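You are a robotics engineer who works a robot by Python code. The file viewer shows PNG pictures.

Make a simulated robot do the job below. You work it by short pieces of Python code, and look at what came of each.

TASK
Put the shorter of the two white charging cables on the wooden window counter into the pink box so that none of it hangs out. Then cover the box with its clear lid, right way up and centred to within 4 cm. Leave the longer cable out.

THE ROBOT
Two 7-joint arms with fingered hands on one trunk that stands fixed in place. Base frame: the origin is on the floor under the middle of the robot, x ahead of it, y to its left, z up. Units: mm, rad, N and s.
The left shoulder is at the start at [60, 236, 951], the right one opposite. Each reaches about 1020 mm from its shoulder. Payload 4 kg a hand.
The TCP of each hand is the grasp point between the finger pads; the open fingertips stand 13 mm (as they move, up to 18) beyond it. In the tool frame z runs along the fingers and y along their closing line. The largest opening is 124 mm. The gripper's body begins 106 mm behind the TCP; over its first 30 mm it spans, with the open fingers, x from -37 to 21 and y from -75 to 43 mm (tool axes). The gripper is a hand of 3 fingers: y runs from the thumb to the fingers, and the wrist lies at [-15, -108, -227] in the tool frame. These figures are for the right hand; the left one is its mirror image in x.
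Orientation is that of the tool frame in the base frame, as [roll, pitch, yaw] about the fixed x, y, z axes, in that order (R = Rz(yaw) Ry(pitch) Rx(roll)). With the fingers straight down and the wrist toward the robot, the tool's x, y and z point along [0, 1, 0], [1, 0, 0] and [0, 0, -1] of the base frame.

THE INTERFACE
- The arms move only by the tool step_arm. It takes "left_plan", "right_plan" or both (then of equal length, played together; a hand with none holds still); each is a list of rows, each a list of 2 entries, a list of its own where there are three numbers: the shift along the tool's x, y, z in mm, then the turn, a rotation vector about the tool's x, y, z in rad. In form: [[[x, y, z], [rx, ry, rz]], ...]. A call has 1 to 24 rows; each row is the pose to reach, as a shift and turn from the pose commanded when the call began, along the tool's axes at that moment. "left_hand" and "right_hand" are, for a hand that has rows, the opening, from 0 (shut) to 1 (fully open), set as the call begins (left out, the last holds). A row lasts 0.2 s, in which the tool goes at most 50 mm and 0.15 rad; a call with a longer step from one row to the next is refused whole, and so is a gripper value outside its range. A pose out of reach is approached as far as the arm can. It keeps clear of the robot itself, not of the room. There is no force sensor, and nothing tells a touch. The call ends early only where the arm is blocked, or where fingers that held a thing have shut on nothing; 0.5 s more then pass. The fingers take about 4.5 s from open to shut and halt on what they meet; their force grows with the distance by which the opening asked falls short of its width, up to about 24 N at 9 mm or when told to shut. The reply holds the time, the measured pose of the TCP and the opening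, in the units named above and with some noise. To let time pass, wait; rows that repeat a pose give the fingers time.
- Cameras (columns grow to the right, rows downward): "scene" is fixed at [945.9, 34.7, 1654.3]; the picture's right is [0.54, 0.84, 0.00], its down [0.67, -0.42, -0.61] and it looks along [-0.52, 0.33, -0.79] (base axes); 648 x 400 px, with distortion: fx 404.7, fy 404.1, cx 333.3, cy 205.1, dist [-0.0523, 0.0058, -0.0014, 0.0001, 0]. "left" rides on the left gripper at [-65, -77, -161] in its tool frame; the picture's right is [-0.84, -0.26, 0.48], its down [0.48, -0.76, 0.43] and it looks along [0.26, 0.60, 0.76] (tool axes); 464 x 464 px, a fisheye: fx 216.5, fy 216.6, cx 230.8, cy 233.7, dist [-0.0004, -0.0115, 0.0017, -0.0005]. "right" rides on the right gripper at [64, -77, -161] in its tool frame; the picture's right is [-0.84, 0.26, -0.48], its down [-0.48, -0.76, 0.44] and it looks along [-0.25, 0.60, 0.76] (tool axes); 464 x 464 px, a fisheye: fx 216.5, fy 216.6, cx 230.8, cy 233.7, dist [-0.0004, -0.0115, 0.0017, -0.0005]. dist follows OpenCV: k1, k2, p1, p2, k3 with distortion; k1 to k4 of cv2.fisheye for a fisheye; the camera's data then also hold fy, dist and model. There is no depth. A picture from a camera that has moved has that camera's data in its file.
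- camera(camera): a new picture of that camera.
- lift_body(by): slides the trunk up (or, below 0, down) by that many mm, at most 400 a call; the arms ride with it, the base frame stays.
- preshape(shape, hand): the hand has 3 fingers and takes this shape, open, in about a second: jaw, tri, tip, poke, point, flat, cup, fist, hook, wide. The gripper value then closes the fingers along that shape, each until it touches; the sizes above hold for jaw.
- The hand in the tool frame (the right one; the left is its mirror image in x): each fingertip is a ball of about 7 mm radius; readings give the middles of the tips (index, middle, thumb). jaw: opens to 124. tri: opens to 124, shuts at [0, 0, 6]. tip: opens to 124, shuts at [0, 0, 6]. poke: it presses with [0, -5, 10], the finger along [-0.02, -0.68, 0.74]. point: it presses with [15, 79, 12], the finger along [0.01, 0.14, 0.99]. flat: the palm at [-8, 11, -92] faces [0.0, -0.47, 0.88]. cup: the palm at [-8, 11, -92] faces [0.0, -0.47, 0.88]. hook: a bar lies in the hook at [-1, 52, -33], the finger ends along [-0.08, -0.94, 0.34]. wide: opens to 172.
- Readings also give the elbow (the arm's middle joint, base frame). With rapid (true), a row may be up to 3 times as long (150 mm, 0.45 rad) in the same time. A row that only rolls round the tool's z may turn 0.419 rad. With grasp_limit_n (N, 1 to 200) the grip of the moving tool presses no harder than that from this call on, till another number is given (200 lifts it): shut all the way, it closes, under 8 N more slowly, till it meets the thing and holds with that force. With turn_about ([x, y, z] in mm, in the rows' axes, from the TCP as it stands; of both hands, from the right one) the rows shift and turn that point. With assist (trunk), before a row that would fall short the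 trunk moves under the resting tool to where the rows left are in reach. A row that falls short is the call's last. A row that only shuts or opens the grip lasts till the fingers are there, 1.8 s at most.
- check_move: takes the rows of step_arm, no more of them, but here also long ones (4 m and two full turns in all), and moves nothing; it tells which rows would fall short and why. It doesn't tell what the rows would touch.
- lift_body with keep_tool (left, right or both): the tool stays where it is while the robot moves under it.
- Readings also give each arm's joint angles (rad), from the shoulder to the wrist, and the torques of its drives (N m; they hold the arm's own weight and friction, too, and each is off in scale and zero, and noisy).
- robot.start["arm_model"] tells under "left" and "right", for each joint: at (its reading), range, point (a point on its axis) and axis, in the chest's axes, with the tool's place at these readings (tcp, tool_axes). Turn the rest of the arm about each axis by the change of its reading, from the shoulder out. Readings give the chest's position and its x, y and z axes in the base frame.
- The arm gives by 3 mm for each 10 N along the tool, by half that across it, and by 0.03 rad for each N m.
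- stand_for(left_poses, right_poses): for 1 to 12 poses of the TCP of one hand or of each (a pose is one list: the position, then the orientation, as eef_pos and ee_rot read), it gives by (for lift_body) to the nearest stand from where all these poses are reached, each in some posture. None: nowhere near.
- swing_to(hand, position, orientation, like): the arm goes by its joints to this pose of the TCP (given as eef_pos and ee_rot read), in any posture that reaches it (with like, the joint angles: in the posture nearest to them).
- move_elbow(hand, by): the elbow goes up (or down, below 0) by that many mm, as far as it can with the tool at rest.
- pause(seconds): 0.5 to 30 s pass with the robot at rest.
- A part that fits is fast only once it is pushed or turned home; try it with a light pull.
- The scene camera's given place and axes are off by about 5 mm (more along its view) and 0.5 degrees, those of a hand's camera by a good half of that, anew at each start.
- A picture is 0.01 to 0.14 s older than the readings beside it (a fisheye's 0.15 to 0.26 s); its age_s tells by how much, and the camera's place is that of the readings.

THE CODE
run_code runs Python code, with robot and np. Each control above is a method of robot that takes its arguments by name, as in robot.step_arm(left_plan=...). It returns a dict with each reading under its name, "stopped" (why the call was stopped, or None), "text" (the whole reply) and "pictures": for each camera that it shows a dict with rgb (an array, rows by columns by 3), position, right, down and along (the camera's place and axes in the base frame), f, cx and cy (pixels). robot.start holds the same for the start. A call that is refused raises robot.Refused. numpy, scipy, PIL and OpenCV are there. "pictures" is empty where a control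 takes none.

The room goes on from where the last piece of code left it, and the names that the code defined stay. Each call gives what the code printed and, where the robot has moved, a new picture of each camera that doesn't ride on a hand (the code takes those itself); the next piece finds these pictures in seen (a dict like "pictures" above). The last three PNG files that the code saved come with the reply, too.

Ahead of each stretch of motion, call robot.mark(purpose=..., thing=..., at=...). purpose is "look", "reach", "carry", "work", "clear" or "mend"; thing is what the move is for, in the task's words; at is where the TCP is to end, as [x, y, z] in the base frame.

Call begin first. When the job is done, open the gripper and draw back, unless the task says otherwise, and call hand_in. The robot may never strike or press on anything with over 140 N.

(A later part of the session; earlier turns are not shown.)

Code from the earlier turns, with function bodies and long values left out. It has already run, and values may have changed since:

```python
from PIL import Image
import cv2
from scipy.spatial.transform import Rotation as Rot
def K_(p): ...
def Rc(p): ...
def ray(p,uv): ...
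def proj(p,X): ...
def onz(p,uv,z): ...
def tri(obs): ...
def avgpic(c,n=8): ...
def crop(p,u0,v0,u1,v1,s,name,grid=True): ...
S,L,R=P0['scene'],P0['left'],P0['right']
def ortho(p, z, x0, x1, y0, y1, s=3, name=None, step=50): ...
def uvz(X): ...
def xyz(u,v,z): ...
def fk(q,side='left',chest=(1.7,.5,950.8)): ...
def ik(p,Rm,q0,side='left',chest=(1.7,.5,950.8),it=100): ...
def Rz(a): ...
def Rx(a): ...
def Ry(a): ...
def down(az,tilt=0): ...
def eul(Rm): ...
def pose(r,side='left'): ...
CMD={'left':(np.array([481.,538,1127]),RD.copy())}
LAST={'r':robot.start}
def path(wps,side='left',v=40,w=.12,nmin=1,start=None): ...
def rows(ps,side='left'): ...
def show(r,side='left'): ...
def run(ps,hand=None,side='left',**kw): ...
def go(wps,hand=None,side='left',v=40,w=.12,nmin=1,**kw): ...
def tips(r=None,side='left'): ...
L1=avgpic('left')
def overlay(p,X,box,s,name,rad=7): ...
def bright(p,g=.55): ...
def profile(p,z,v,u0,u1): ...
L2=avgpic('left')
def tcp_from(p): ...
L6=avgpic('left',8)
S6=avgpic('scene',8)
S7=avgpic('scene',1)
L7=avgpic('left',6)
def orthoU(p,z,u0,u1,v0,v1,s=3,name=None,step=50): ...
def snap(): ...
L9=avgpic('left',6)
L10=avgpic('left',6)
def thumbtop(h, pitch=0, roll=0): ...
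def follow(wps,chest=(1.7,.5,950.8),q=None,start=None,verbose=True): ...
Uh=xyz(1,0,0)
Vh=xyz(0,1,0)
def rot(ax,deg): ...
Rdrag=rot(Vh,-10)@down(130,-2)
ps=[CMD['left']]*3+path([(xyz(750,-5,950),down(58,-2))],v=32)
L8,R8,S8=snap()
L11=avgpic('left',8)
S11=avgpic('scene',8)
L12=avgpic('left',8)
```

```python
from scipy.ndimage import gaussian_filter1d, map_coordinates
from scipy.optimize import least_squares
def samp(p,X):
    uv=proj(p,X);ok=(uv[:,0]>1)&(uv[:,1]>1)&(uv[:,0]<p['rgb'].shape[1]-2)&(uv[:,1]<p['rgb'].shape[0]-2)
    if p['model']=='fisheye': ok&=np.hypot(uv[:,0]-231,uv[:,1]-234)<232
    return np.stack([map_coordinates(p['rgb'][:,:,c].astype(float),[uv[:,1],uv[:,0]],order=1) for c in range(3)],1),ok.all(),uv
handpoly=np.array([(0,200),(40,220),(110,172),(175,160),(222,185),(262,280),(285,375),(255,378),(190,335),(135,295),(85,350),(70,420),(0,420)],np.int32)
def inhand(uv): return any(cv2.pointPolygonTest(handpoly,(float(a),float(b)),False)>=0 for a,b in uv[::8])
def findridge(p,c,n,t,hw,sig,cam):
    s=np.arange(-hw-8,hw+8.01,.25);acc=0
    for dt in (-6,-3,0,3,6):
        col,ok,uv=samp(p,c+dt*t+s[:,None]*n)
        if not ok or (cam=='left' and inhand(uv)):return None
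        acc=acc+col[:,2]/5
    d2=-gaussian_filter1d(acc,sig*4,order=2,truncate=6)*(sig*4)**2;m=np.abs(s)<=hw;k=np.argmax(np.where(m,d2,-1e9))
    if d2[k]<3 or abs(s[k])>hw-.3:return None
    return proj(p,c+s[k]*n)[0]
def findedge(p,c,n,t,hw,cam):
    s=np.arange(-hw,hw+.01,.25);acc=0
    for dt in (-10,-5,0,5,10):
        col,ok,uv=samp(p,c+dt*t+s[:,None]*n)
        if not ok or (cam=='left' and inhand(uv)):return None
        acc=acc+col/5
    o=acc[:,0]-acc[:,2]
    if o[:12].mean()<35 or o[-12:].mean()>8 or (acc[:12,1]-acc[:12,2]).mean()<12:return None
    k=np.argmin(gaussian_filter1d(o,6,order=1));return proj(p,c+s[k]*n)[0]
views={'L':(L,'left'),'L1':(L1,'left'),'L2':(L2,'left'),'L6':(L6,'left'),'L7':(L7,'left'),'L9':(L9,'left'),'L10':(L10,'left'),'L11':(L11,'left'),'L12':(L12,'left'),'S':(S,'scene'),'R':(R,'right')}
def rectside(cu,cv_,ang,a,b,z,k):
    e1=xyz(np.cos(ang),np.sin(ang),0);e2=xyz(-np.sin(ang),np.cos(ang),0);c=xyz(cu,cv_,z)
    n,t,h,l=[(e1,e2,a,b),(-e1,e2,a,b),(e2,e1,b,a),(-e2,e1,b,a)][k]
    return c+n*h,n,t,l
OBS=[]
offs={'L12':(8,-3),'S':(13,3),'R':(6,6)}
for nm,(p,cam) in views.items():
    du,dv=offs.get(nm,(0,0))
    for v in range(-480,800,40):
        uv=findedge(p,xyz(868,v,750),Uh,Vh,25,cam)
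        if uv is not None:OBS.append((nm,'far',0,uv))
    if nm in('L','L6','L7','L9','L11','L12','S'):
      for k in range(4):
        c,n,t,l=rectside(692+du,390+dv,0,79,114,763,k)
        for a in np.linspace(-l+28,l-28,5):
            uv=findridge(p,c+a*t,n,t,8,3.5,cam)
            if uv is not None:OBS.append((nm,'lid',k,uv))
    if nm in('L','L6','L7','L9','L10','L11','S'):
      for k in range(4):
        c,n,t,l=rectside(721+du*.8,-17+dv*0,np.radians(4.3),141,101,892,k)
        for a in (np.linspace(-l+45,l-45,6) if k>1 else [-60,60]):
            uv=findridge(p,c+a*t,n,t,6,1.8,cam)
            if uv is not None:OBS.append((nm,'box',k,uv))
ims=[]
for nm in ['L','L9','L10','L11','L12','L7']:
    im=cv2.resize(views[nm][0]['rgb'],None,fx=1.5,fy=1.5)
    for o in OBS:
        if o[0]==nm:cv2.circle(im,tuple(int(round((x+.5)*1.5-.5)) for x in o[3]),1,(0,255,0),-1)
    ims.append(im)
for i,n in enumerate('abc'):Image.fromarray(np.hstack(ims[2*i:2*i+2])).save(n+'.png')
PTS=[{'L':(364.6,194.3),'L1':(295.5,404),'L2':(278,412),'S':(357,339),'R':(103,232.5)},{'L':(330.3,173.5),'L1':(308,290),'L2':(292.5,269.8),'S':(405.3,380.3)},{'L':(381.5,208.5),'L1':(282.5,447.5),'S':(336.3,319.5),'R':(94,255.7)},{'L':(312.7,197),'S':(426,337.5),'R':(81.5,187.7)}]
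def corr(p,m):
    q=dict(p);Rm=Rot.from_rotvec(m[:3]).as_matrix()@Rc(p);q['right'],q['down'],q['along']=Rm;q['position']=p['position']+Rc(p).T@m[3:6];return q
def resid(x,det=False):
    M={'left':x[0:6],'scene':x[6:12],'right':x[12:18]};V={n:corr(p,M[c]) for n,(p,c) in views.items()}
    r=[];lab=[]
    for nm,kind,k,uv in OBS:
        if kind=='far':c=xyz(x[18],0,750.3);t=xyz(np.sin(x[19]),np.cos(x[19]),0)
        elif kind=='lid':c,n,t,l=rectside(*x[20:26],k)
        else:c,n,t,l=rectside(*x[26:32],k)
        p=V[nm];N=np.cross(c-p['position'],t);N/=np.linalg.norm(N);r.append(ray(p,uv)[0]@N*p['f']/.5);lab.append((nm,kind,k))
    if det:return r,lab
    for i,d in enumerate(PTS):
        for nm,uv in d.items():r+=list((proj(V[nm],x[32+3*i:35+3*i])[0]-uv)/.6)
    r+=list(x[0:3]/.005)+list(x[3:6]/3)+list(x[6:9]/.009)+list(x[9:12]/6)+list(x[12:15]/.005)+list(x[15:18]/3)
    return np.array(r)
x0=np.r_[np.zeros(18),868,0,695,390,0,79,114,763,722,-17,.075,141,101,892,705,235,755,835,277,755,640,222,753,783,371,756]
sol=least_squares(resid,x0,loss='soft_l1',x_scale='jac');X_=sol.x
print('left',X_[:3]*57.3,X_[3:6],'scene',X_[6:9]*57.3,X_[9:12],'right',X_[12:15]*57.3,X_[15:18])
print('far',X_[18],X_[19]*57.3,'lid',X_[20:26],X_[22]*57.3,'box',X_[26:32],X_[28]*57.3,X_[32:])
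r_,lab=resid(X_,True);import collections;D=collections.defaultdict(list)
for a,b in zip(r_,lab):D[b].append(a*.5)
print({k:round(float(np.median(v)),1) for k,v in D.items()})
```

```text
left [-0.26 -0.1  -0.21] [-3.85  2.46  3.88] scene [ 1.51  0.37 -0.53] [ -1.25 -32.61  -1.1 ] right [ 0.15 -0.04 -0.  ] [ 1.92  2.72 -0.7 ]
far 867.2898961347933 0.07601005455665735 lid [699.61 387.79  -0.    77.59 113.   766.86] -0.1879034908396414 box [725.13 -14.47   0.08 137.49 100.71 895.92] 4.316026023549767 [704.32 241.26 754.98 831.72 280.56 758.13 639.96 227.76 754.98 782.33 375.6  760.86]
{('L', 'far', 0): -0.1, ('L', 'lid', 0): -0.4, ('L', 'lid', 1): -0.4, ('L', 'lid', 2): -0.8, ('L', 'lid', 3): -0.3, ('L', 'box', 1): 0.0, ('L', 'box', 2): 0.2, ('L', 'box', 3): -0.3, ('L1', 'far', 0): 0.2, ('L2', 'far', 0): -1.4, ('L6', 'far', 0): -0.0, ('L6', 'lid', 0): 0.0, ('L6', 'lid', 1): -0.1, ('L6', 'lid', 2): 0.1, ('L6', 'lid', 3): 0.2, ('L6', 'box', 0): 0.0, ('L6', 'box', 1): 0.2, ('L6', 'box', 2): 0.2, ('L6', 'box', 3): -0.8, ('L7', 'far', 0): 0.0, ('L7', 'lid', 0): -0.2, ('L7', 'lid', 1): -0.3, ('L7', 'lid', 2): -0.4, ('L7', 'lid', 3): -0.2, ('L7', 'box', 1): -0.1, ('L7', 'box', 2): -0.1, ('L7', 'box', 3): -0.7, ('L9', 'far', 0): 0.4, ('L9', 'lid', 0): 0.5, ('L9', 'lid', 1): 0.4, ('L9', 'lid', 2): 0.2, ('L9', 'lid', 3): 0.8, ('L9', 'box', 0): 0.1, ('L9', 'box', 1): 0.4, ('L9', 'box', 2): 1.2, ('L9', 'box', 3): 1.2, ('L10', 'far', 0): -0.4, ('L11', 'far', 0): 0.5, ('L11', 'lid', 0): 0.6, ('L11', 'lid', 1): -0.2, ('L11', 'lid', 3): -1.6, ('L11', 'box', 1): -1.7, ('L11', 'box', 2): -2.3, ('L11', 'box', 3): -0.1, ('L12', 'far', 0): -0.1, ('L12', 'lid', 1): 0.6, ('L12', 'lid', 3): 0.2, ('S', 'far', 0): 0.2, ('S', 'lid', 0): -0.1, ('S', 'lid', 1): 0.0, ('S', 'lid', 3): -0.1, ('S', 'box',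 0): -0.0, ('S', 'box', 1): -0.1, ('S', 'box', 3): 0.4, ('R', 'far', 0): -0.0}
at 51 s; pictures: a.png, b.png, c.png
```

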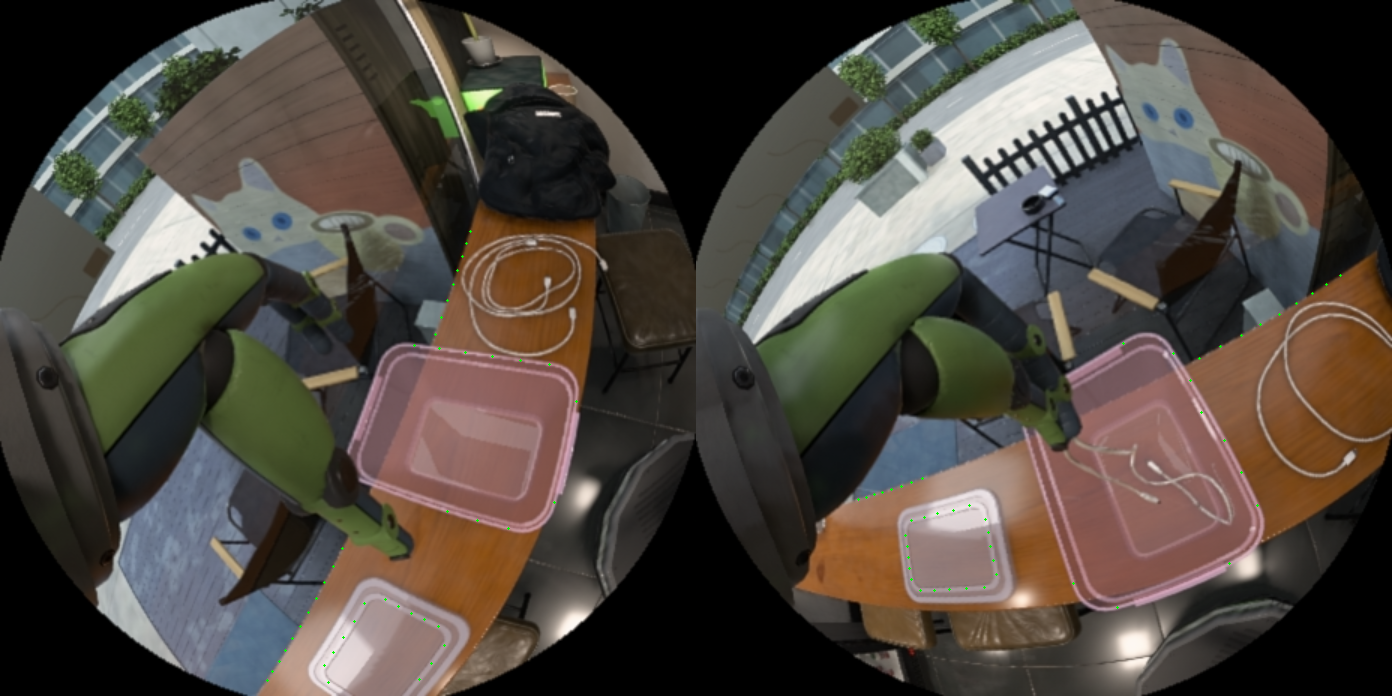

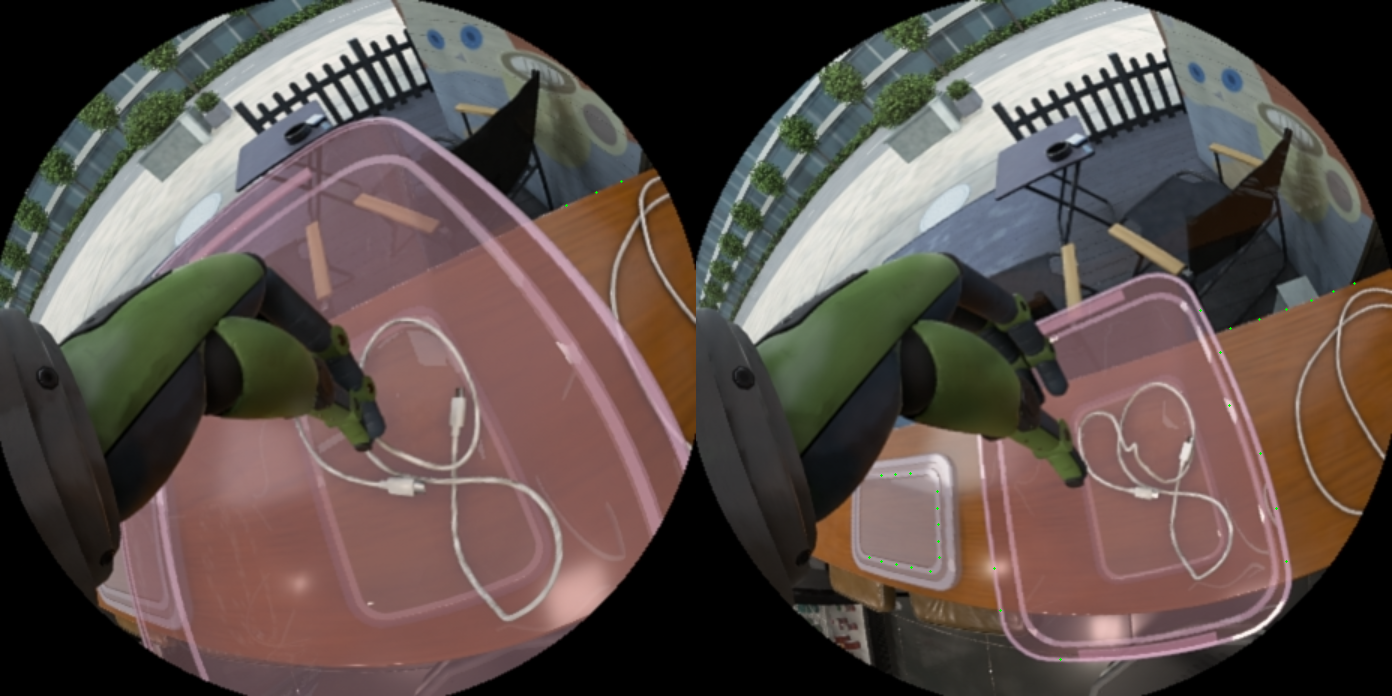

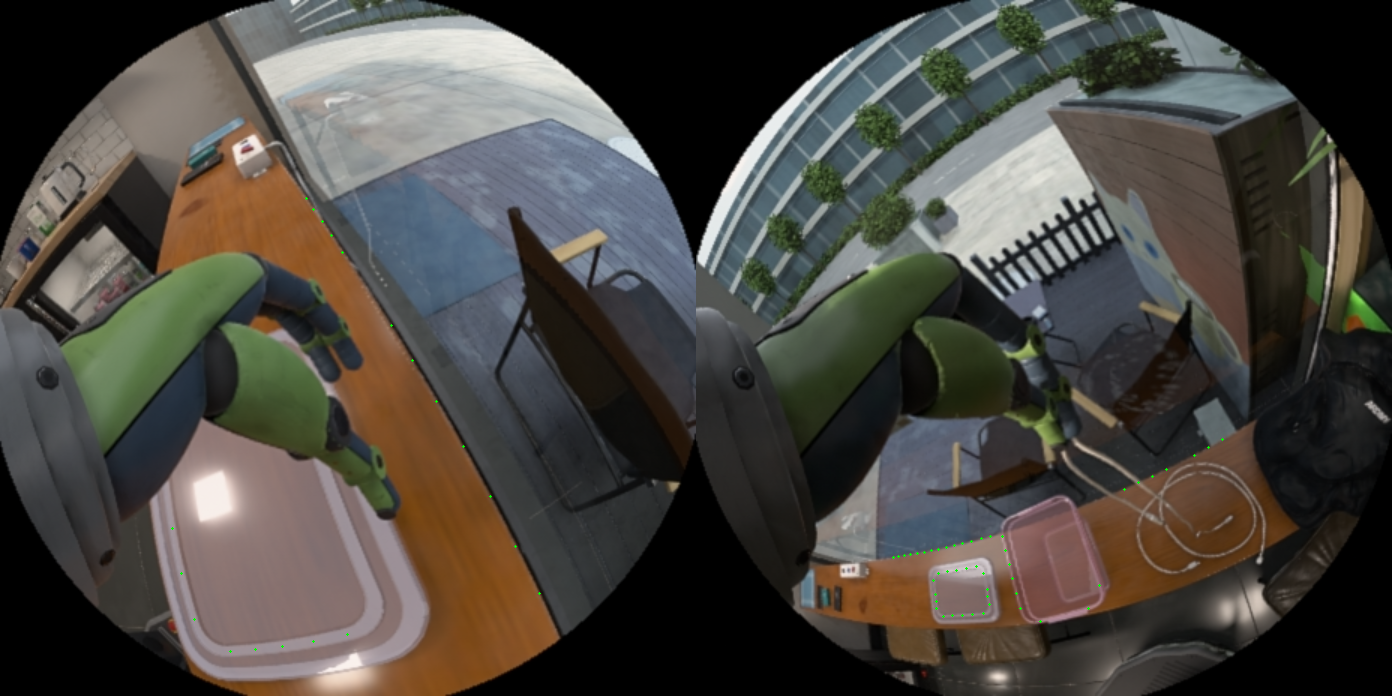

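```python
def findridge2(p,c,n,t,hw,sig,cam):
    s=np.arange(-hw-12,hw+12.01,.25);acc=0
    for dt in (-6,-3,0,3,6):
        col,ok,uv=samp(p,c+dt*t+s[:,None]*n)
        if not ok or (cam=='left' and inhand(uv)):return None
        acc=acc+col[:,2]/5
    d=gaussian_filter1d(acc,sig*4)-gaussian_filter1d(acc,sig*8);m=np.abs(s)<=hw;k=np.argmax(np.where(m,d,-1e9))
    if d[k]<1.5 or abs(s[k])>hw-.3:return None
    return proj(p,c+s[k]*n)[0]
M={'left':X_[0:6],'scene':X_[6:12],'right':X_[12:18]}
OBS=[o for o in OBS if o[1]=='far']
for nm,(p0,cam) in views.items():
    p=corr(p0,M[cam])
    for k in range(4):
        if nm in('L','L6','L7','L9','L11','L12','S'):
            c,n,t,l=rectside(*X_[20:26],k)
            for a in np.linspace(-l+28,l-28,4):
                uv=findridge2(p,c+a*t,n,t,6,3,cam)
                if uv is not None:OBS.append((nm,'lid',k,uv))
        if nm in('L','L6','L7','L9','L10','L11','S'):
            c,n,t,l=rectside(*X_[26:32],k)
            for a in (np.linspace(-l+45,l-45,4) if k>1 else [-60,60]):
                uv=findridge2(p,c+a*t,n,t,4.5,1.5,cam)
                if uv is not None:OBS.append((nm,'box',k,uv))
def resid2(x):
    r=resid(x);d=r[:-18];return np.r_[.6*np.sign(d)*np.sqrt(2*(np.sqrt(1+d*d)-1)),r[-18:],(x[[34,37,43]]-755.5)/1.5]
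sol=least_squares(resid2,x0,x_scale='jac');X_=sol.x
print('left',X_[:3]*57.3,X_[3:6],'scene',X_[6:9]*57.3,X_[9:12],'right',X_[12:15]*57.3,X_[15:18])
print('far',X_[18],X_[19]*57.3,'lid',X_[20:26],X_[22]*57.3,'box',X_[26:32],X_[28]*57.3,X_[32:])
r_,lab=resid(X_,True);D=collections.defaultdict(list)
for a,b in zip(r_,lab):D[b].append(a*.5)
print({k:round(float(np.median(v)),1) for k,v in D.items()})
M={'left':X_[0:6].copy(),'scene':X_[6:12].copy(),'right':X_[12:18].copy()}
cl=lambda p:corr(p,M['left']);cs=lambda p:corr(p,M['scene'])
orthoU(cl(L12),X_[25]-1,540,900,220,560,2.6,'b.png');overlay(bright(cl(L12),.7),tips(),(190,200,310,360),6,'a.png')
orthoU(cl(L11),X_[31],560,890,-150,120,3,'c.png')
print('near edge',uvz(onz(cs(S),[(331,272),(298.5,398),(359,160),(376,90)],750)),uvz(onz(cl(L),[(391,240),(354,368),(316,431)],750)))
```

```text
left [-0.23  0.02 -0.24] [-3.19  1.39  3.22] scene [ 0.36  0.29 -0.22] [-1.81 -6.97  0.65] right [ 0.14 -0.09  0.03] [1.05 1.51 0.42]
far 867.9846892971746 0.06933737216355995 lid [699.77 389.19  -0.    77.9  114.39 767.28] -0.04398481265351241 box [725.65 -14.88   0.08 137.54 100.93 897.5 ] 4.324259078288516 [705.44 241.68 755.53 833.16 280.91 755.54 641.06 227.82 755.86 784.72 376.13 755.66]
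{('L', 'far', 0): -0.1, ('L1', 'far', 0): 0.2, ('L2', 'far', 0): -1.4, ('L6', 'far', 0): -0.0, ('L7', 'far', 0): -0.0, ('L9', 'far', 0): 0.4, ('L10', 'far', 0): -0.4, ('L11', 'far', 0): 0.5, ('L12', 'far', 0): -0.1, ('S', 'far', 0): 0.1, ('R', 'far', 0): 0.0, ('L', 'lid', 0): -0.3, ('L', 'lid', 1): -0.5, ('L', 'box', 1): -0.2, ('L', 'lid', 2): -0.5, ('L', 'box', 2): 0.5, ('L', 'lid', 3): -0.3, ('L', 'box', 3): -0.5, ('L6', 'lid', 0): -0.1, ('L6', 'box', 0): -0.3, ('L6', 'lid', 1): -0.1, ('L6', 'box', 1): 0.6, ('L6', 'lid', 2): -0.0, ('L6', 'box', 2): 0.2, ('L6', 'lid', 3): -0.1, ('L6', 'box', 3): -0.8, ('L7', 'lid', 0): -0.1, ('L7', 'lid', 1): -0.3, ('L7', 'box', 1): -0.2, ('L7', 'lid', 2): -0.3, ('L7', 'box', 2): -0.3, ('L7', 'lid', 3): -0.5, ('L7', 'box', 3): -0.9, ('L9', 'lid', 0): 0.6, ('L9', 'box', 0): -0.2, ('L9', 'lid', 1): 0.4, ('L9', 'box', 1): 0.3, ('L9', 'lid', 2): 0.5, ('L9', 'box', 2): 1.5, ('L9', 'lid', 3): 0.6, ('L9', 'box', 3): 1.0, ('L10', 'box', 0): 0.3, ('L10', 'box', 3): 0.1, ('L11', 'lid', 0): 0.6, ('L11', 'box', 0): 1.1, ('L11', 'lid', 1): -0.2, ('L11', 'box', 1): -1.4, ('L11', 'box', 2): -1.7, ('L11', 'box', 3): -0.1, ('L12', 'lid', 1): 0.4, ('L12', 'lid', 3): 0.2, ('S', 'lid', 0): -0.2, ('S', 'box', 0): -0.4, ('S', 'lid', 1): 0.0, ('S', 'box', 1): 0.4, ('S', 'lid', 2): -0.1, ('S', 'lid', 3): -0.3, ('S', 'box', 3): 3.1}
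near edge [[ 574.03 -168.35  750.  ]
 [ 573.01 -472.86  750.  ]
 [ 573.15  228.96  750.  ]
 [ 570.83  588.34  750.  ]] [[ 574.02 -208.41  750.  ]
 [ 570.87  112.61  750.  ]
 [ 574.86  293.05  750.  ]]
at 51 s; pictures: b.png, a.png, c.png
```

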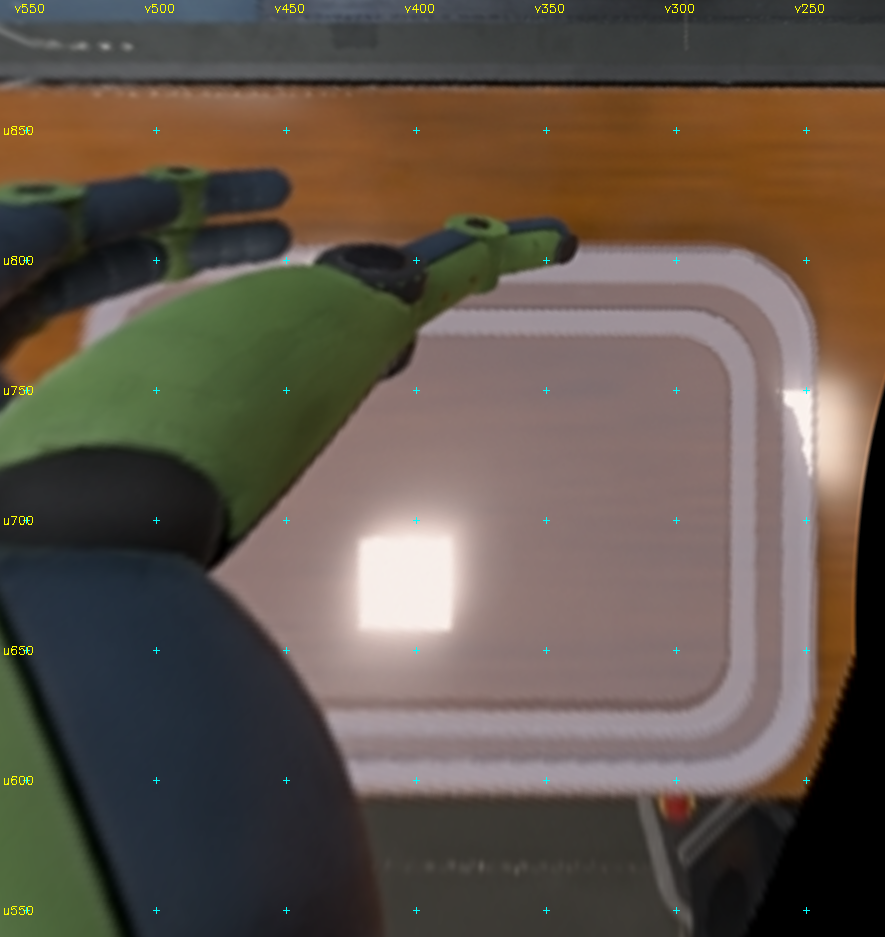

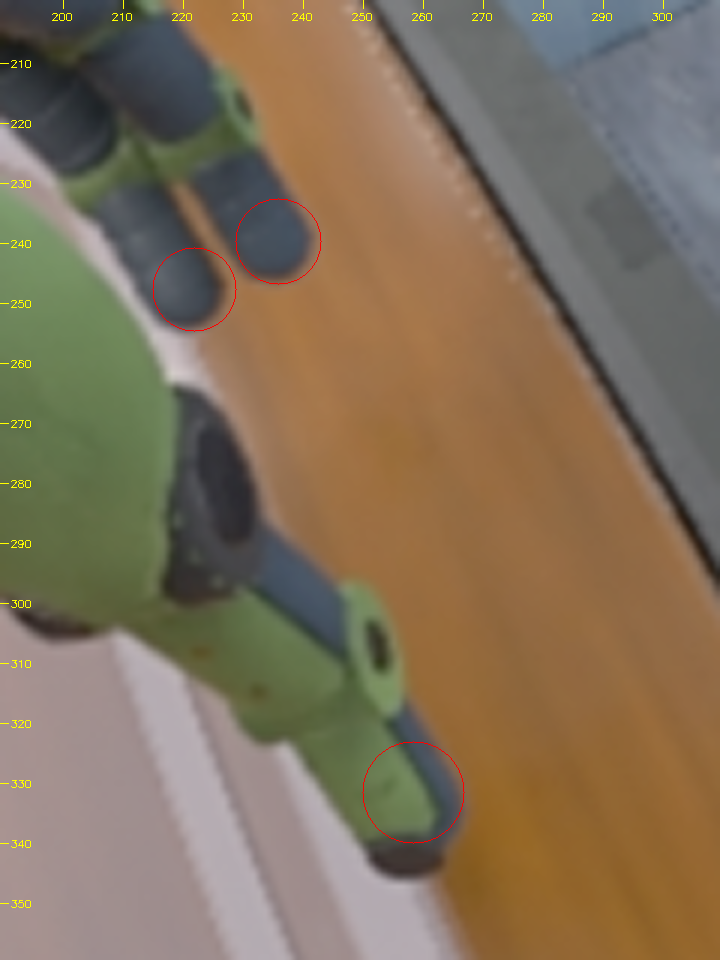

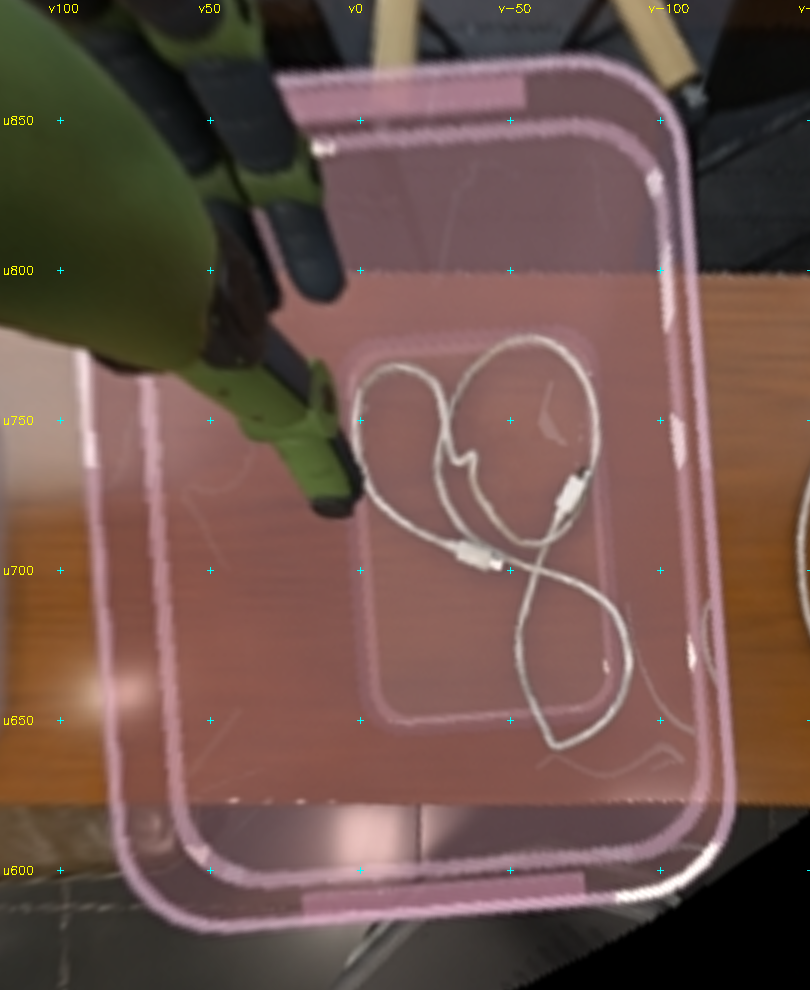

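```python
r=go([(xyz(825,389,785),Rdrag),(xyz(824,389,771),Rdrag)],v=20)
robot.mark(purpose='work',thing='clear lid',at=xyz(745,389,771).tolist())
r=go([(xyz(745,389,771),Rdrag)],v=13)
print(uvz(tips()))
L13=avgpic('left',6);S13=avgpic('scene',6)
orthoU(cl(L13),766,480,840,220,560,2.2,'a.png');orthoU(cs(S13),766,480,840,220,560,2.2,'b.png');
```

```text
t 52.3 stop None pos [305.3 856.2 770.4] err [-2.29 -1.52 -0.6 ] rot err [ 0.06 -0.01  0.01] w 75.1
  tips [[-8.0, 45.1, 5.0], [8.4, 44.9, 4.8], [-0.1, -44.4, 5.6]] q [0.415, 0.511, -0.857, 1.672, -0.653, 0.483, 1.808] tau [-4.23, -19.9, -3.04, -7.93, -0.29, -0.06, -0.03] elbow [249.1, 458.0, 1225.4] chest [1.9, 1.6, 951.0]
t 54.3 stop None pos [250.1 799.4 772. ] err [-1.63 -2.46  1.  ] rot err [ 0.06 -0.01  0.01] w 78.5
  tips [[-8.0, 45.1, 5.0], [8.4, 44.9, 4.8], [-0.3, -46.9, 5.0]] q [0.199, 0.433, -1.101, 1.941, -0.815, 0.344, 1.96] tau [-4.21, -14.08, -3.55, -6.89, -0.32, 0.0, 0.0] elbow [230.8, 426.1, 1260.0] chest [1.8, 1.4, 951.0]
[[754.97 432.43 767.55]
 [738.83 433.67 764.91]
 [738.93 341.52 768.08]]
at 54 s; pictures: scene, a.png, b.png
```

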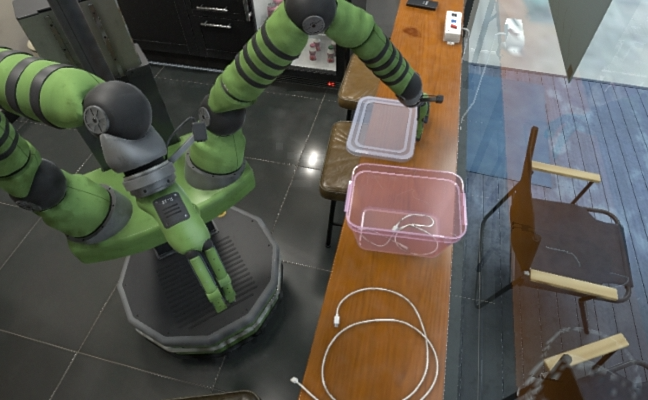

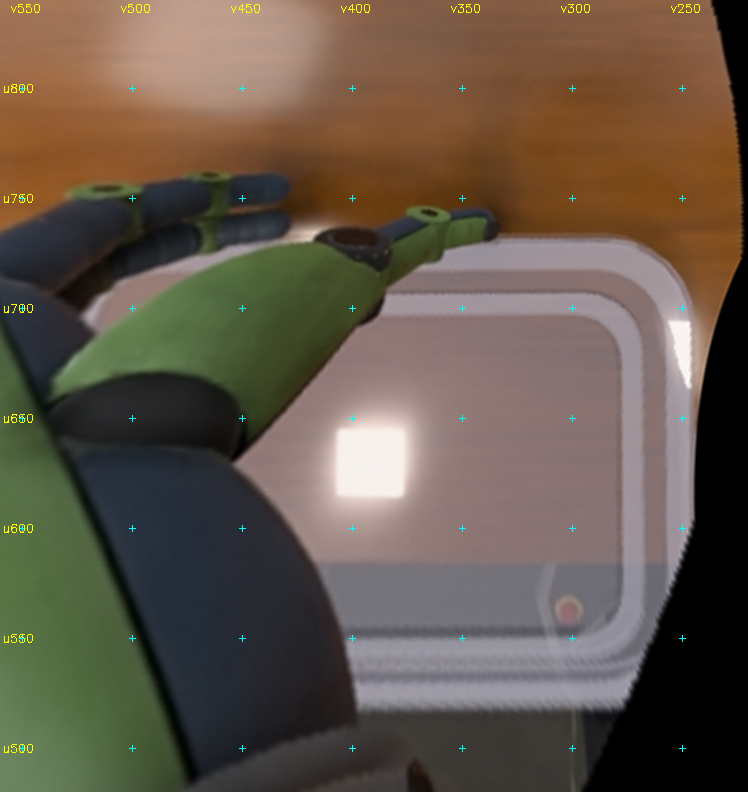

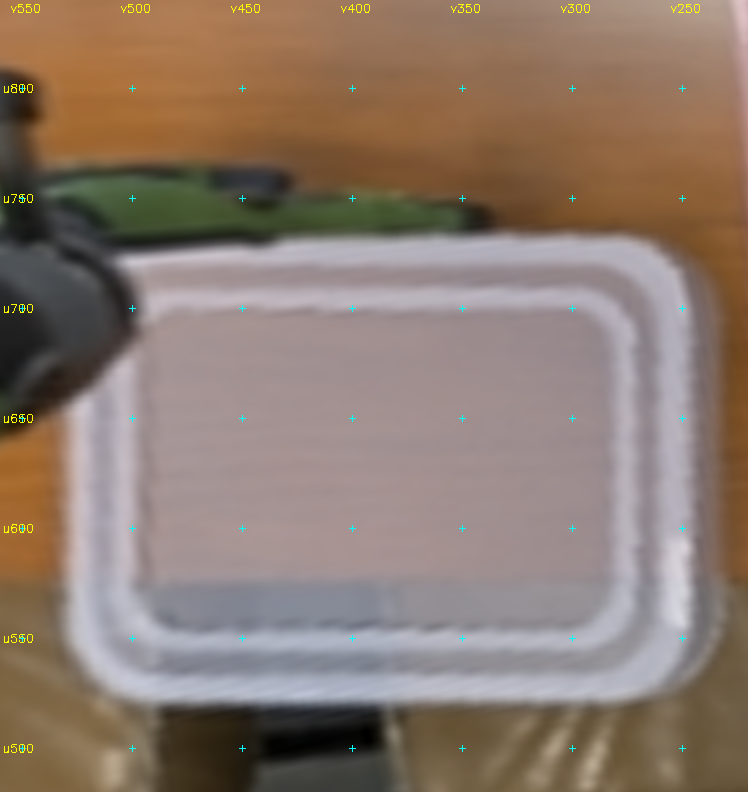

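```python
p_,R_=pose(LAST['r']);c13=cl(L13)
CT=dict(c13);CT['position']=R_.T@(c13['position']-p_);CT['right'],CT['down'],CT['along']=Rc(c13)@R_
def onx(uv,x):
    d=ray(CT,uv)[0];return CT['position']+d*(x-CT['position'][0])/d[0]
print('w38',onx((217,202),-16),onx((236,230),-15),onx((246,288),-8))
print('w24',onx((219,210),-16),onx((240,236),-15),onx((244,282),-8))
print('shut',onx((225,224),-16),onx((245,256),-15),onx((238,272),-6))
print('w75',onx((210.5,193),-16),onx((229,217),-15),onx((252,307),-8))
print('stool',tri([(S,(332,122)),(L12,(0,0))]) if 0 else '')
crop(cl(R),20,240,200,310,6,'a.png')
H=22
seq=[(xyz(745,392,815),rot(Vh,-10)@down(138,-2)),(xyz(600,415,855),thumbtop(H-15,55)),(xyz(490,415,815),thumbtop(H-4,20)),(xyz(480,412,757),thumbtop(H,3))]
follow(seq);print(robot.check_move(left_plan=rows(seq))['text'])
hp=np.array([[0,-30,13],[0,30,5],[0,50,-12],[0,62,-35],[0,45,-90]])
for p,Rm in path(seq): 
    w=uvz(p+hp@Rm.T);print(w[:,0].round(),w[:,2].round())
```

```text
w38 [-16.    64.79 -33.71] [-15.    49.83  -4.68] [-8.   -9.08 -9.55]
w24 [-16.    53.36 -35.18] [-15.    45.68   1.02] [-8.   -3.63 -9.56]
shut [-16.    39.33 -31.86] [-15.    19.45  -5.98] [ -6.     6.62 -10.11]
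w75 [-16.    69.5  -42.53] [-15.    62.06 -11.75] [ -8.   -25.71 -10.28]
stool 
[745. 392. 815.] q [ 0.19  0.35 -1.06  1.86 -0.73  0.56  1.93] e 0.0 elb [ 440.96  152.27 1275.43] wr [ 695.27  291.76 1040.08]
[600. 415. 855.] q [ 0.34 -0.09 -1.09  1.98 -0.2   0.87  1.93] e 0.0 elb [ 303.58  257.33 1315.76] wr [ 557.66  428.89 1102.38]
[490. 415. 815.] q [ 0.27 -0.7  -1.47  2.32 -0.06  0.53  1.55] e 0.0 elb [  84.07  357.88 1249.81] wr [326.12 481.54 993.6 ]
[480. 412. 757.] q [ 0.12 -1.1  -1.72  2.34 -0.12  0.38  1.38] e 0.0 elb [  -5.98  416.32 1117.58] wr [270.9  484.35 876.27]
every row is in reach
left fingertips at the last pose, as now bent (base frame): [[47.0, 637.0, 712.0], [53.0, 622.0, 712.0], [55.0, 632.0, 804.0]]
[746. 748. 746. 743. 732.] [775. 781. 797. 820. 874.]
[749. 745. 741. 737. 728.] [803. 808. 824. 846. 901.]
[747. 737. 731. 725. 717.] [815. 816. 830. 852. 907.]
[739. 724. 715. 708. 700.] [826. 822. 835. 855. 911.]
[726. 705. 695. 686. 677.] [835. 827. 838. 857. 914.]
[709. 684. 671. 660. 651.] [843. 831. 840. 858. 915.]
[690. 660. 645. 633. 623.] [849. 833. 841. 857. 914.]
[670. 635. 619. 604. 594.] [854. 834. 840. 855. 912.]
[650. 611. 593. 577. 565.] [858. 835. 839. 853. 909.]
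[631. 589. 569. 551. 538.] [861. 834. 837. 849. 904.]
[611. 570. 548. 529. 511.] [863. 831. 832. 842. 895.]
[586. 547. 526. 505. 482.] [862. 825. 822. 830. 880.]
[560. 524. 502. 481. 452.] [859. 816. 810. 815. 862.]
[536. 504. 482. 460. 427.] [853. 805. 797. 798. 841.]
[517. 489. 469. 446. 408.] [845. 793. 782. 781. 819.]
[507. 484. 464. 441. 399.] [835. 780. 766. 762. 795.]
[500. 482. 463. 441. 395.] [816. 759. 742. 735. 762.]
[495. 482. 465. 443. 394.] [797. 738. 720. 710. 732.]
[493. 483. 467. 445. 395.] [786. 727. 708. 697. 717.]
at 54 s; pictures: scene, a.png
```

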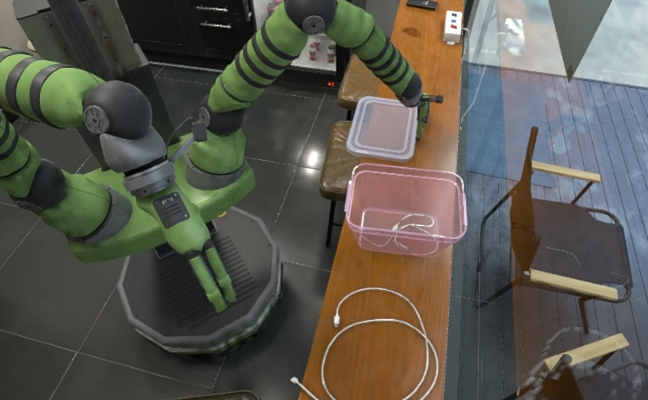

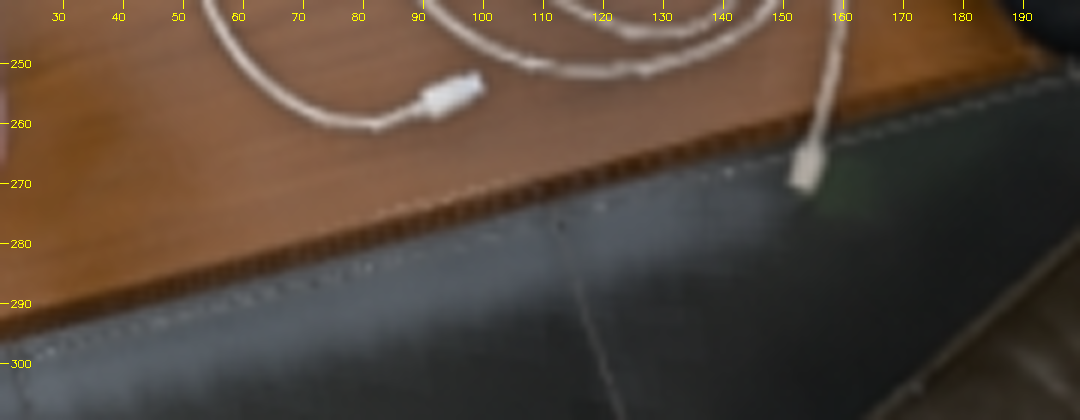

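```python
def toolpose(pl):
    c=cl(pl);Rt=Rc(c).T@Rc(CT);return c['position']-Rt@CT['position'],Rt
def sideview(ps,pl,x,s=6,y0=-50,y1=90,z0=-110,z1=25):
    p,Rt=toolpose(pl);YY,ZZ=np.meshgrid(np.arange(y0,y1,1/s),np.arange(z0,z1,1/s))
    uv=proj(ps,p+np.c_[np.full(YY.size,x),YY.ravel(),ZZ.ravel()]@Rt.T).astype(np.float32)
    im=cv2.remap(bright(ps,.6)['rgb'],uv[:,0].reshape(YY.shape),uv[:,1].reshape(YY.shape),cv2.INTER_CUBIC).copy()
    for y in range(y0,y1,10):
        for z in range(z0,z1,10):cv2.circle(im,(int((y-y0)*s),int((z-z0)*s)),1 if (y or z) else 4,(255,255,0),-1)
        cv2.putText(im,str(y),(int((y-y0)*s)-8,12),0,.35,(255,0,0),1)
    for z in range(z0,z1,10):cv2.putText(im,str(z),(0,int((z-z0)*s)+4),0,.35,(255,0,0),1)
    print('view dir in tool',Rt.T@(p-ps['position'])/np.linalg.norm(p-ps['position']))
    return im
Image.fromarray(np.hstack([sideview(cs(S7),L7,-6,5),sideview(cs(S11),L11,-4,5)])).save('a.png')
crop(bright(S7,.6),400,20,510,130,8,'b.png');crop(bright(L7,.6),160,165,280,310,7,'c.png')
```

```text
view dir in tool [ 0.78 -0.04  0.62]
view dir in tool [0.63 0.23 0.74]
at 54 s; pictures: a.png, b.png, c.png
```

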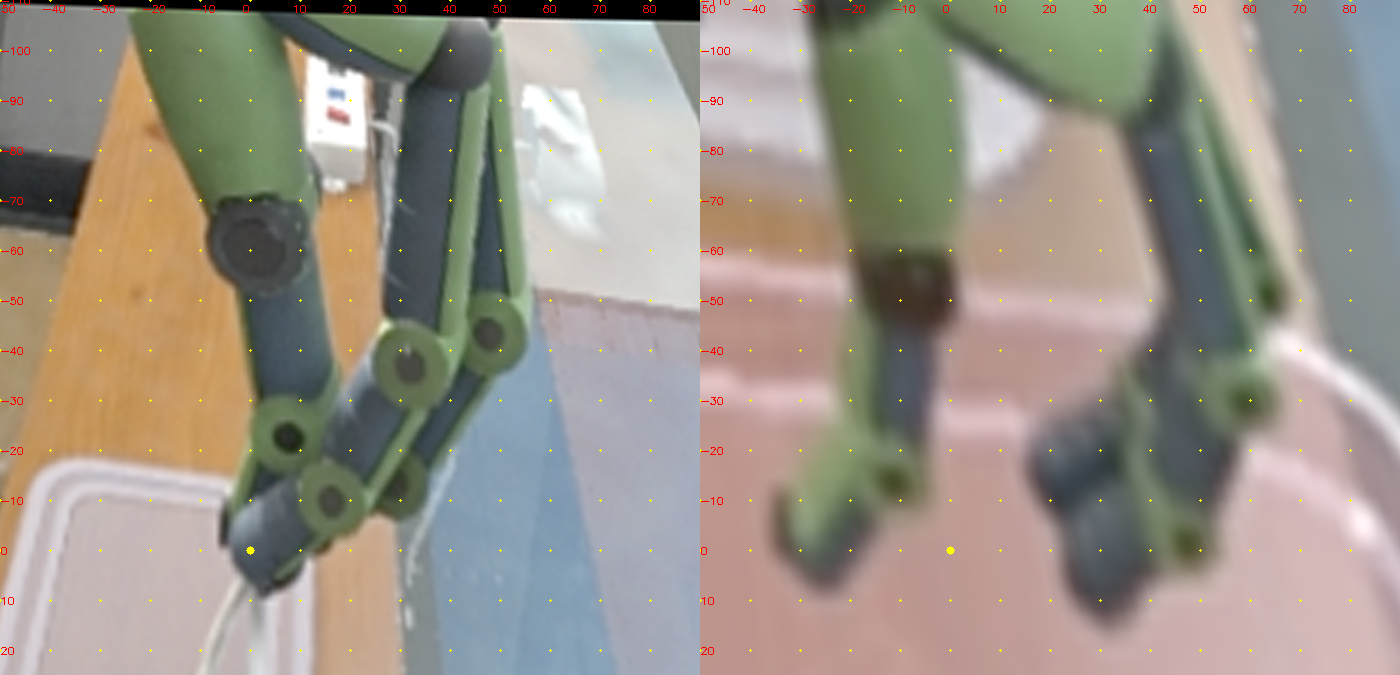

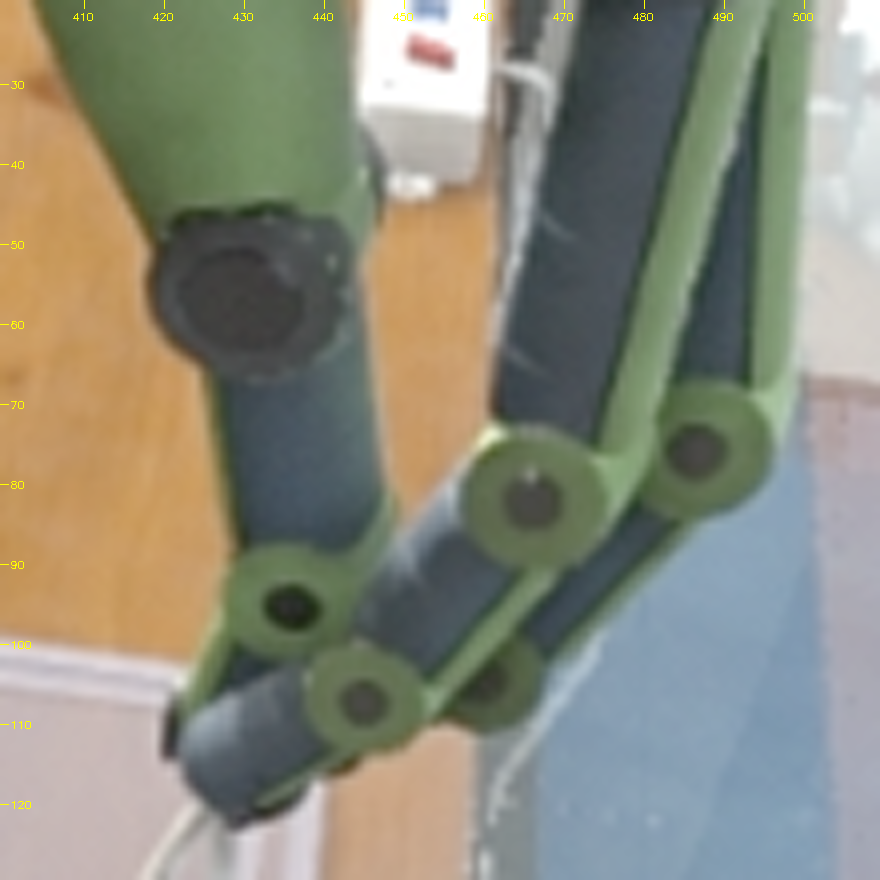

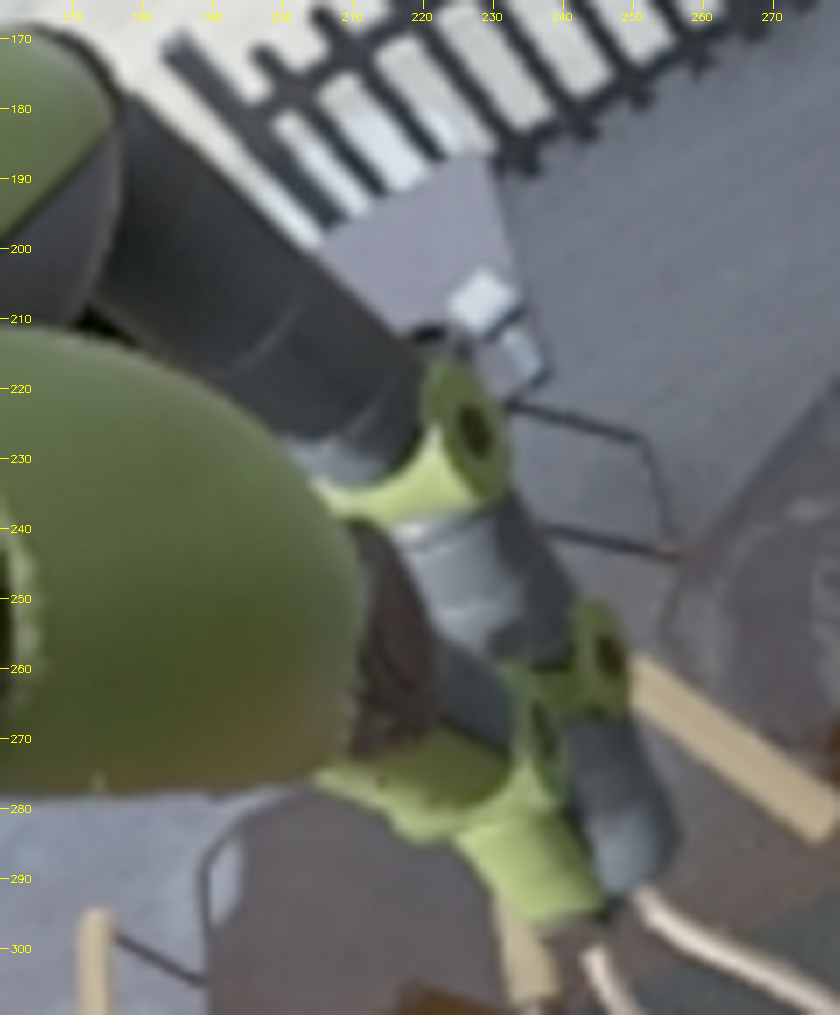

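```python
p7,Rt7=toolpose(L7)
for n,a,b in [('PIP',(466,82),(227.3,225.3)),('DIP',(445,107),(246.3,258)),('tip',(429,114),(249,284)),('tIP',(436,95),(237.3,270)),('tMCP',(430,56.5),(217,255))]:
    X,e=tri([(cs(S7),a),(cl(L7),b)]);print(n,Rt7.T@(X-p7),e)
crop(bright(S11,.6),395,140,465,200,14,'a.png');crop(bright(L11,.6),170,170,290,330,6,'b.png');crop(bright(S6,.6),365,180,450,270,10,'c.png')
```

```text
PIP [-19.87  29.52 -44.03] [2.7, 2.7]
DIP [-16.77  14.12 -16.06] [2.8, 2.8]
tip [-6.54  0.02  0.28] [2.8, 2.8]
tIP [ -8.33   5.31 -22.01] [3.2, 3.2]
tMCP [-13.29  -1.03 -62.22] [3.6, 3.6]
at 54 s; pictures: a.png, b.png, c.png
```

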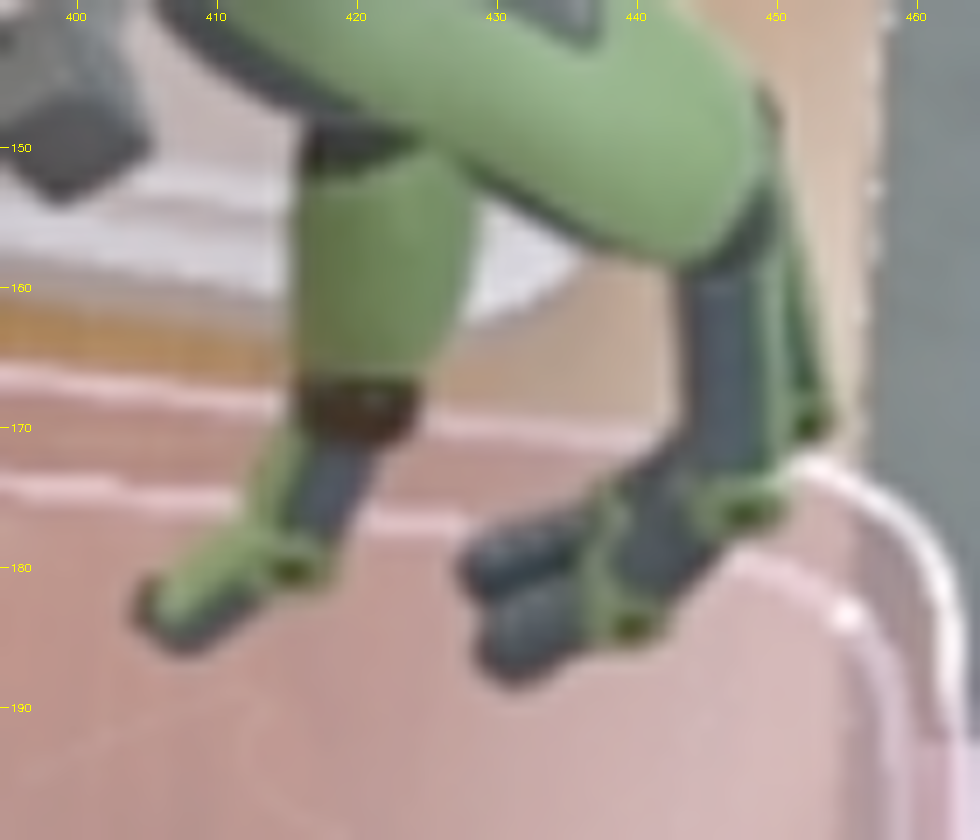

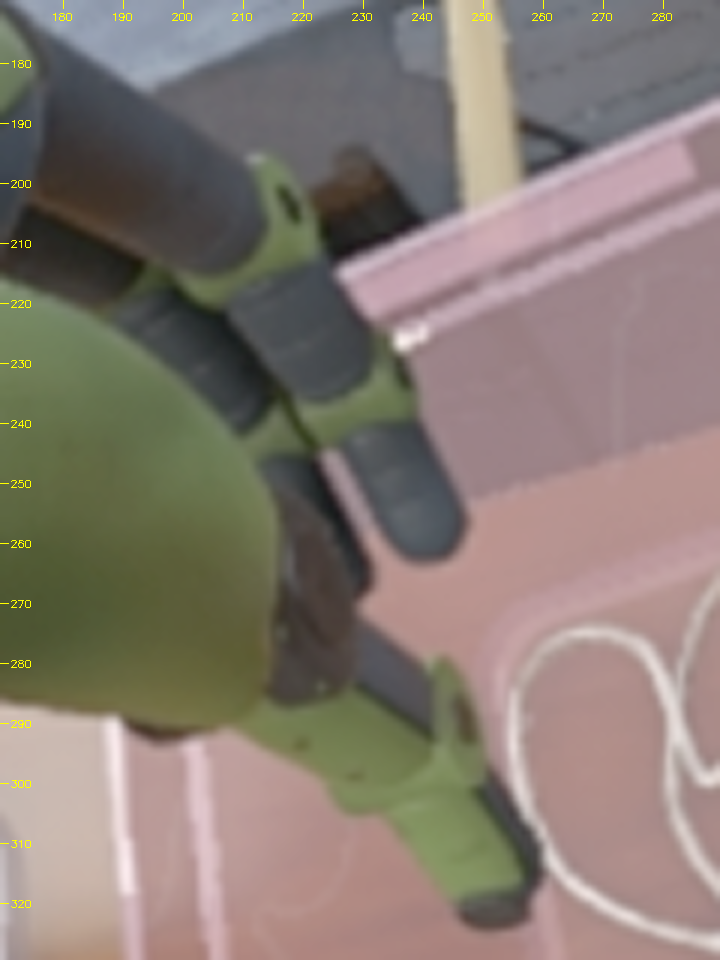

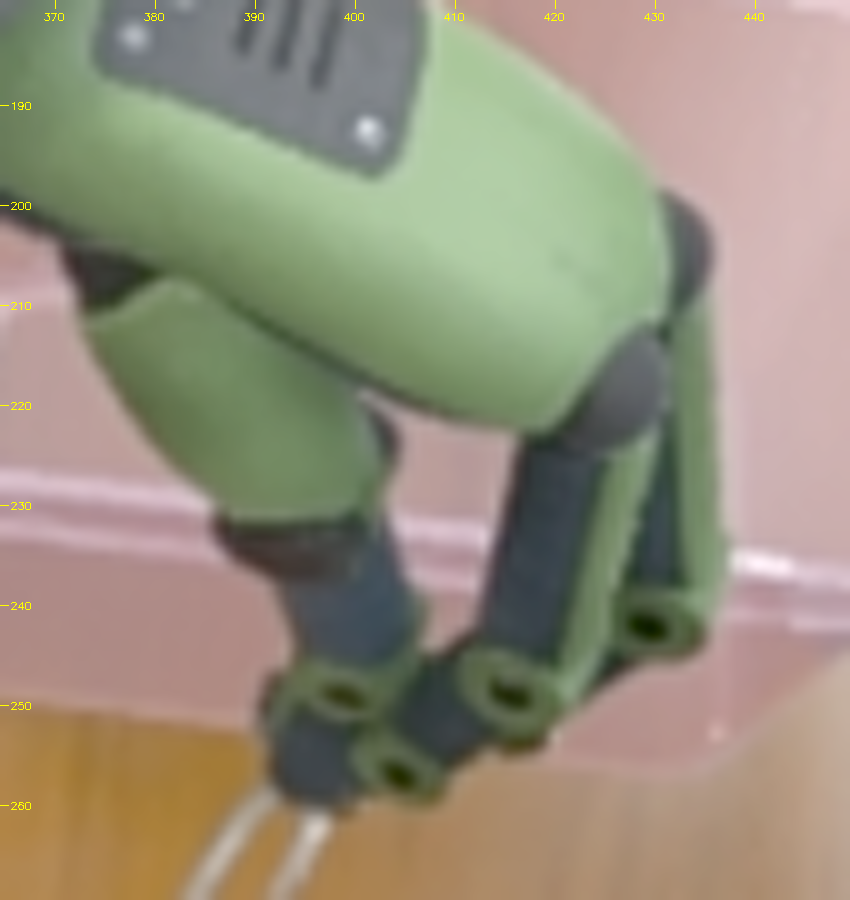

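```python
RG=thumbtop(H,10)
seq=[(xyz(750,391,812),rot(Vh,-10)@down(136,-2)),(xyz(600,412,850),thumbtop(H-15,55)),(xyz(492,412,815),thumbtop(H-4,24)),(xyz(490,408,768),RG)]
hp=np.array([[0,-33,18],[0,33,5],[0,45,-14],[0,56,-45],[0,42,-98]])
ps=path(seq)
for p,Rm in ps[8:]:
    w=uvz(p+hp@Rm.T);print(np.hypot(np.maximum(520-w[:,0],0),np.maximum(w[:,2]-767,0)).round())
robot.mark(purpose='reach',thing='clear lid',at=xyz(544,386,769).tolist())
r=run(ps,hand=.42)
print(uvz(tips()))
L14=avgpic('left',8);S14=avgpic('scene',6)
crop(L14,0,0,464,464,2,'a.png');orthoU(cl(L14),766,470,780,220,560,2.6,'b.png');crop(bright(S14,.7),270,20,440,180,6,'c.png')
```

```text
[ 82.  61.  72.  94. 147.]
[ 85.  61.  71.  91. 143.]
[ 87.  60.  68.  87. 138.]
[ 89.  55.  61.  77. 128.]
[ 88.  48.  52.  72. 124.]
[ 84.  40.  50.  76. 127.]
[ 78.  40.  56.  84. 132.]
[ 71.  39.  57.  86. 132.]
[ 57.  35.  54.  84. 127.]
[ 40.  32.  52.  82. 126.]
[ 32.  31.  50.  80. 126.]
t 58.6 stop None pos [ 56.7 633.4 769.1] err [-1.28 -1.58  1.1 ] rot err [ 0.02  0.09 -0.1 ] w 51.3
  tips [[-7.2, 32.3, 5.0], [8.7, 32.9, 5.1], [-0.3, -34.0, 6.9]] q [0.147, -0.953, -1.646, 2.375, -0.155, 0.36, 1.529] tau [5.14, 12.52, 6.81, -2.37, 0.27, -0.15, -0.03] elbow [-269.2, 305.1, 1167.4] chest [0.4, 1.4, 950.7]
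[[490.15 414.62 736.41]
 [483.91 399.99 735.83]
 [499.79 403.15 801.39]]
at 59 s; pictures: scene, a.png, b.png, c.png
```

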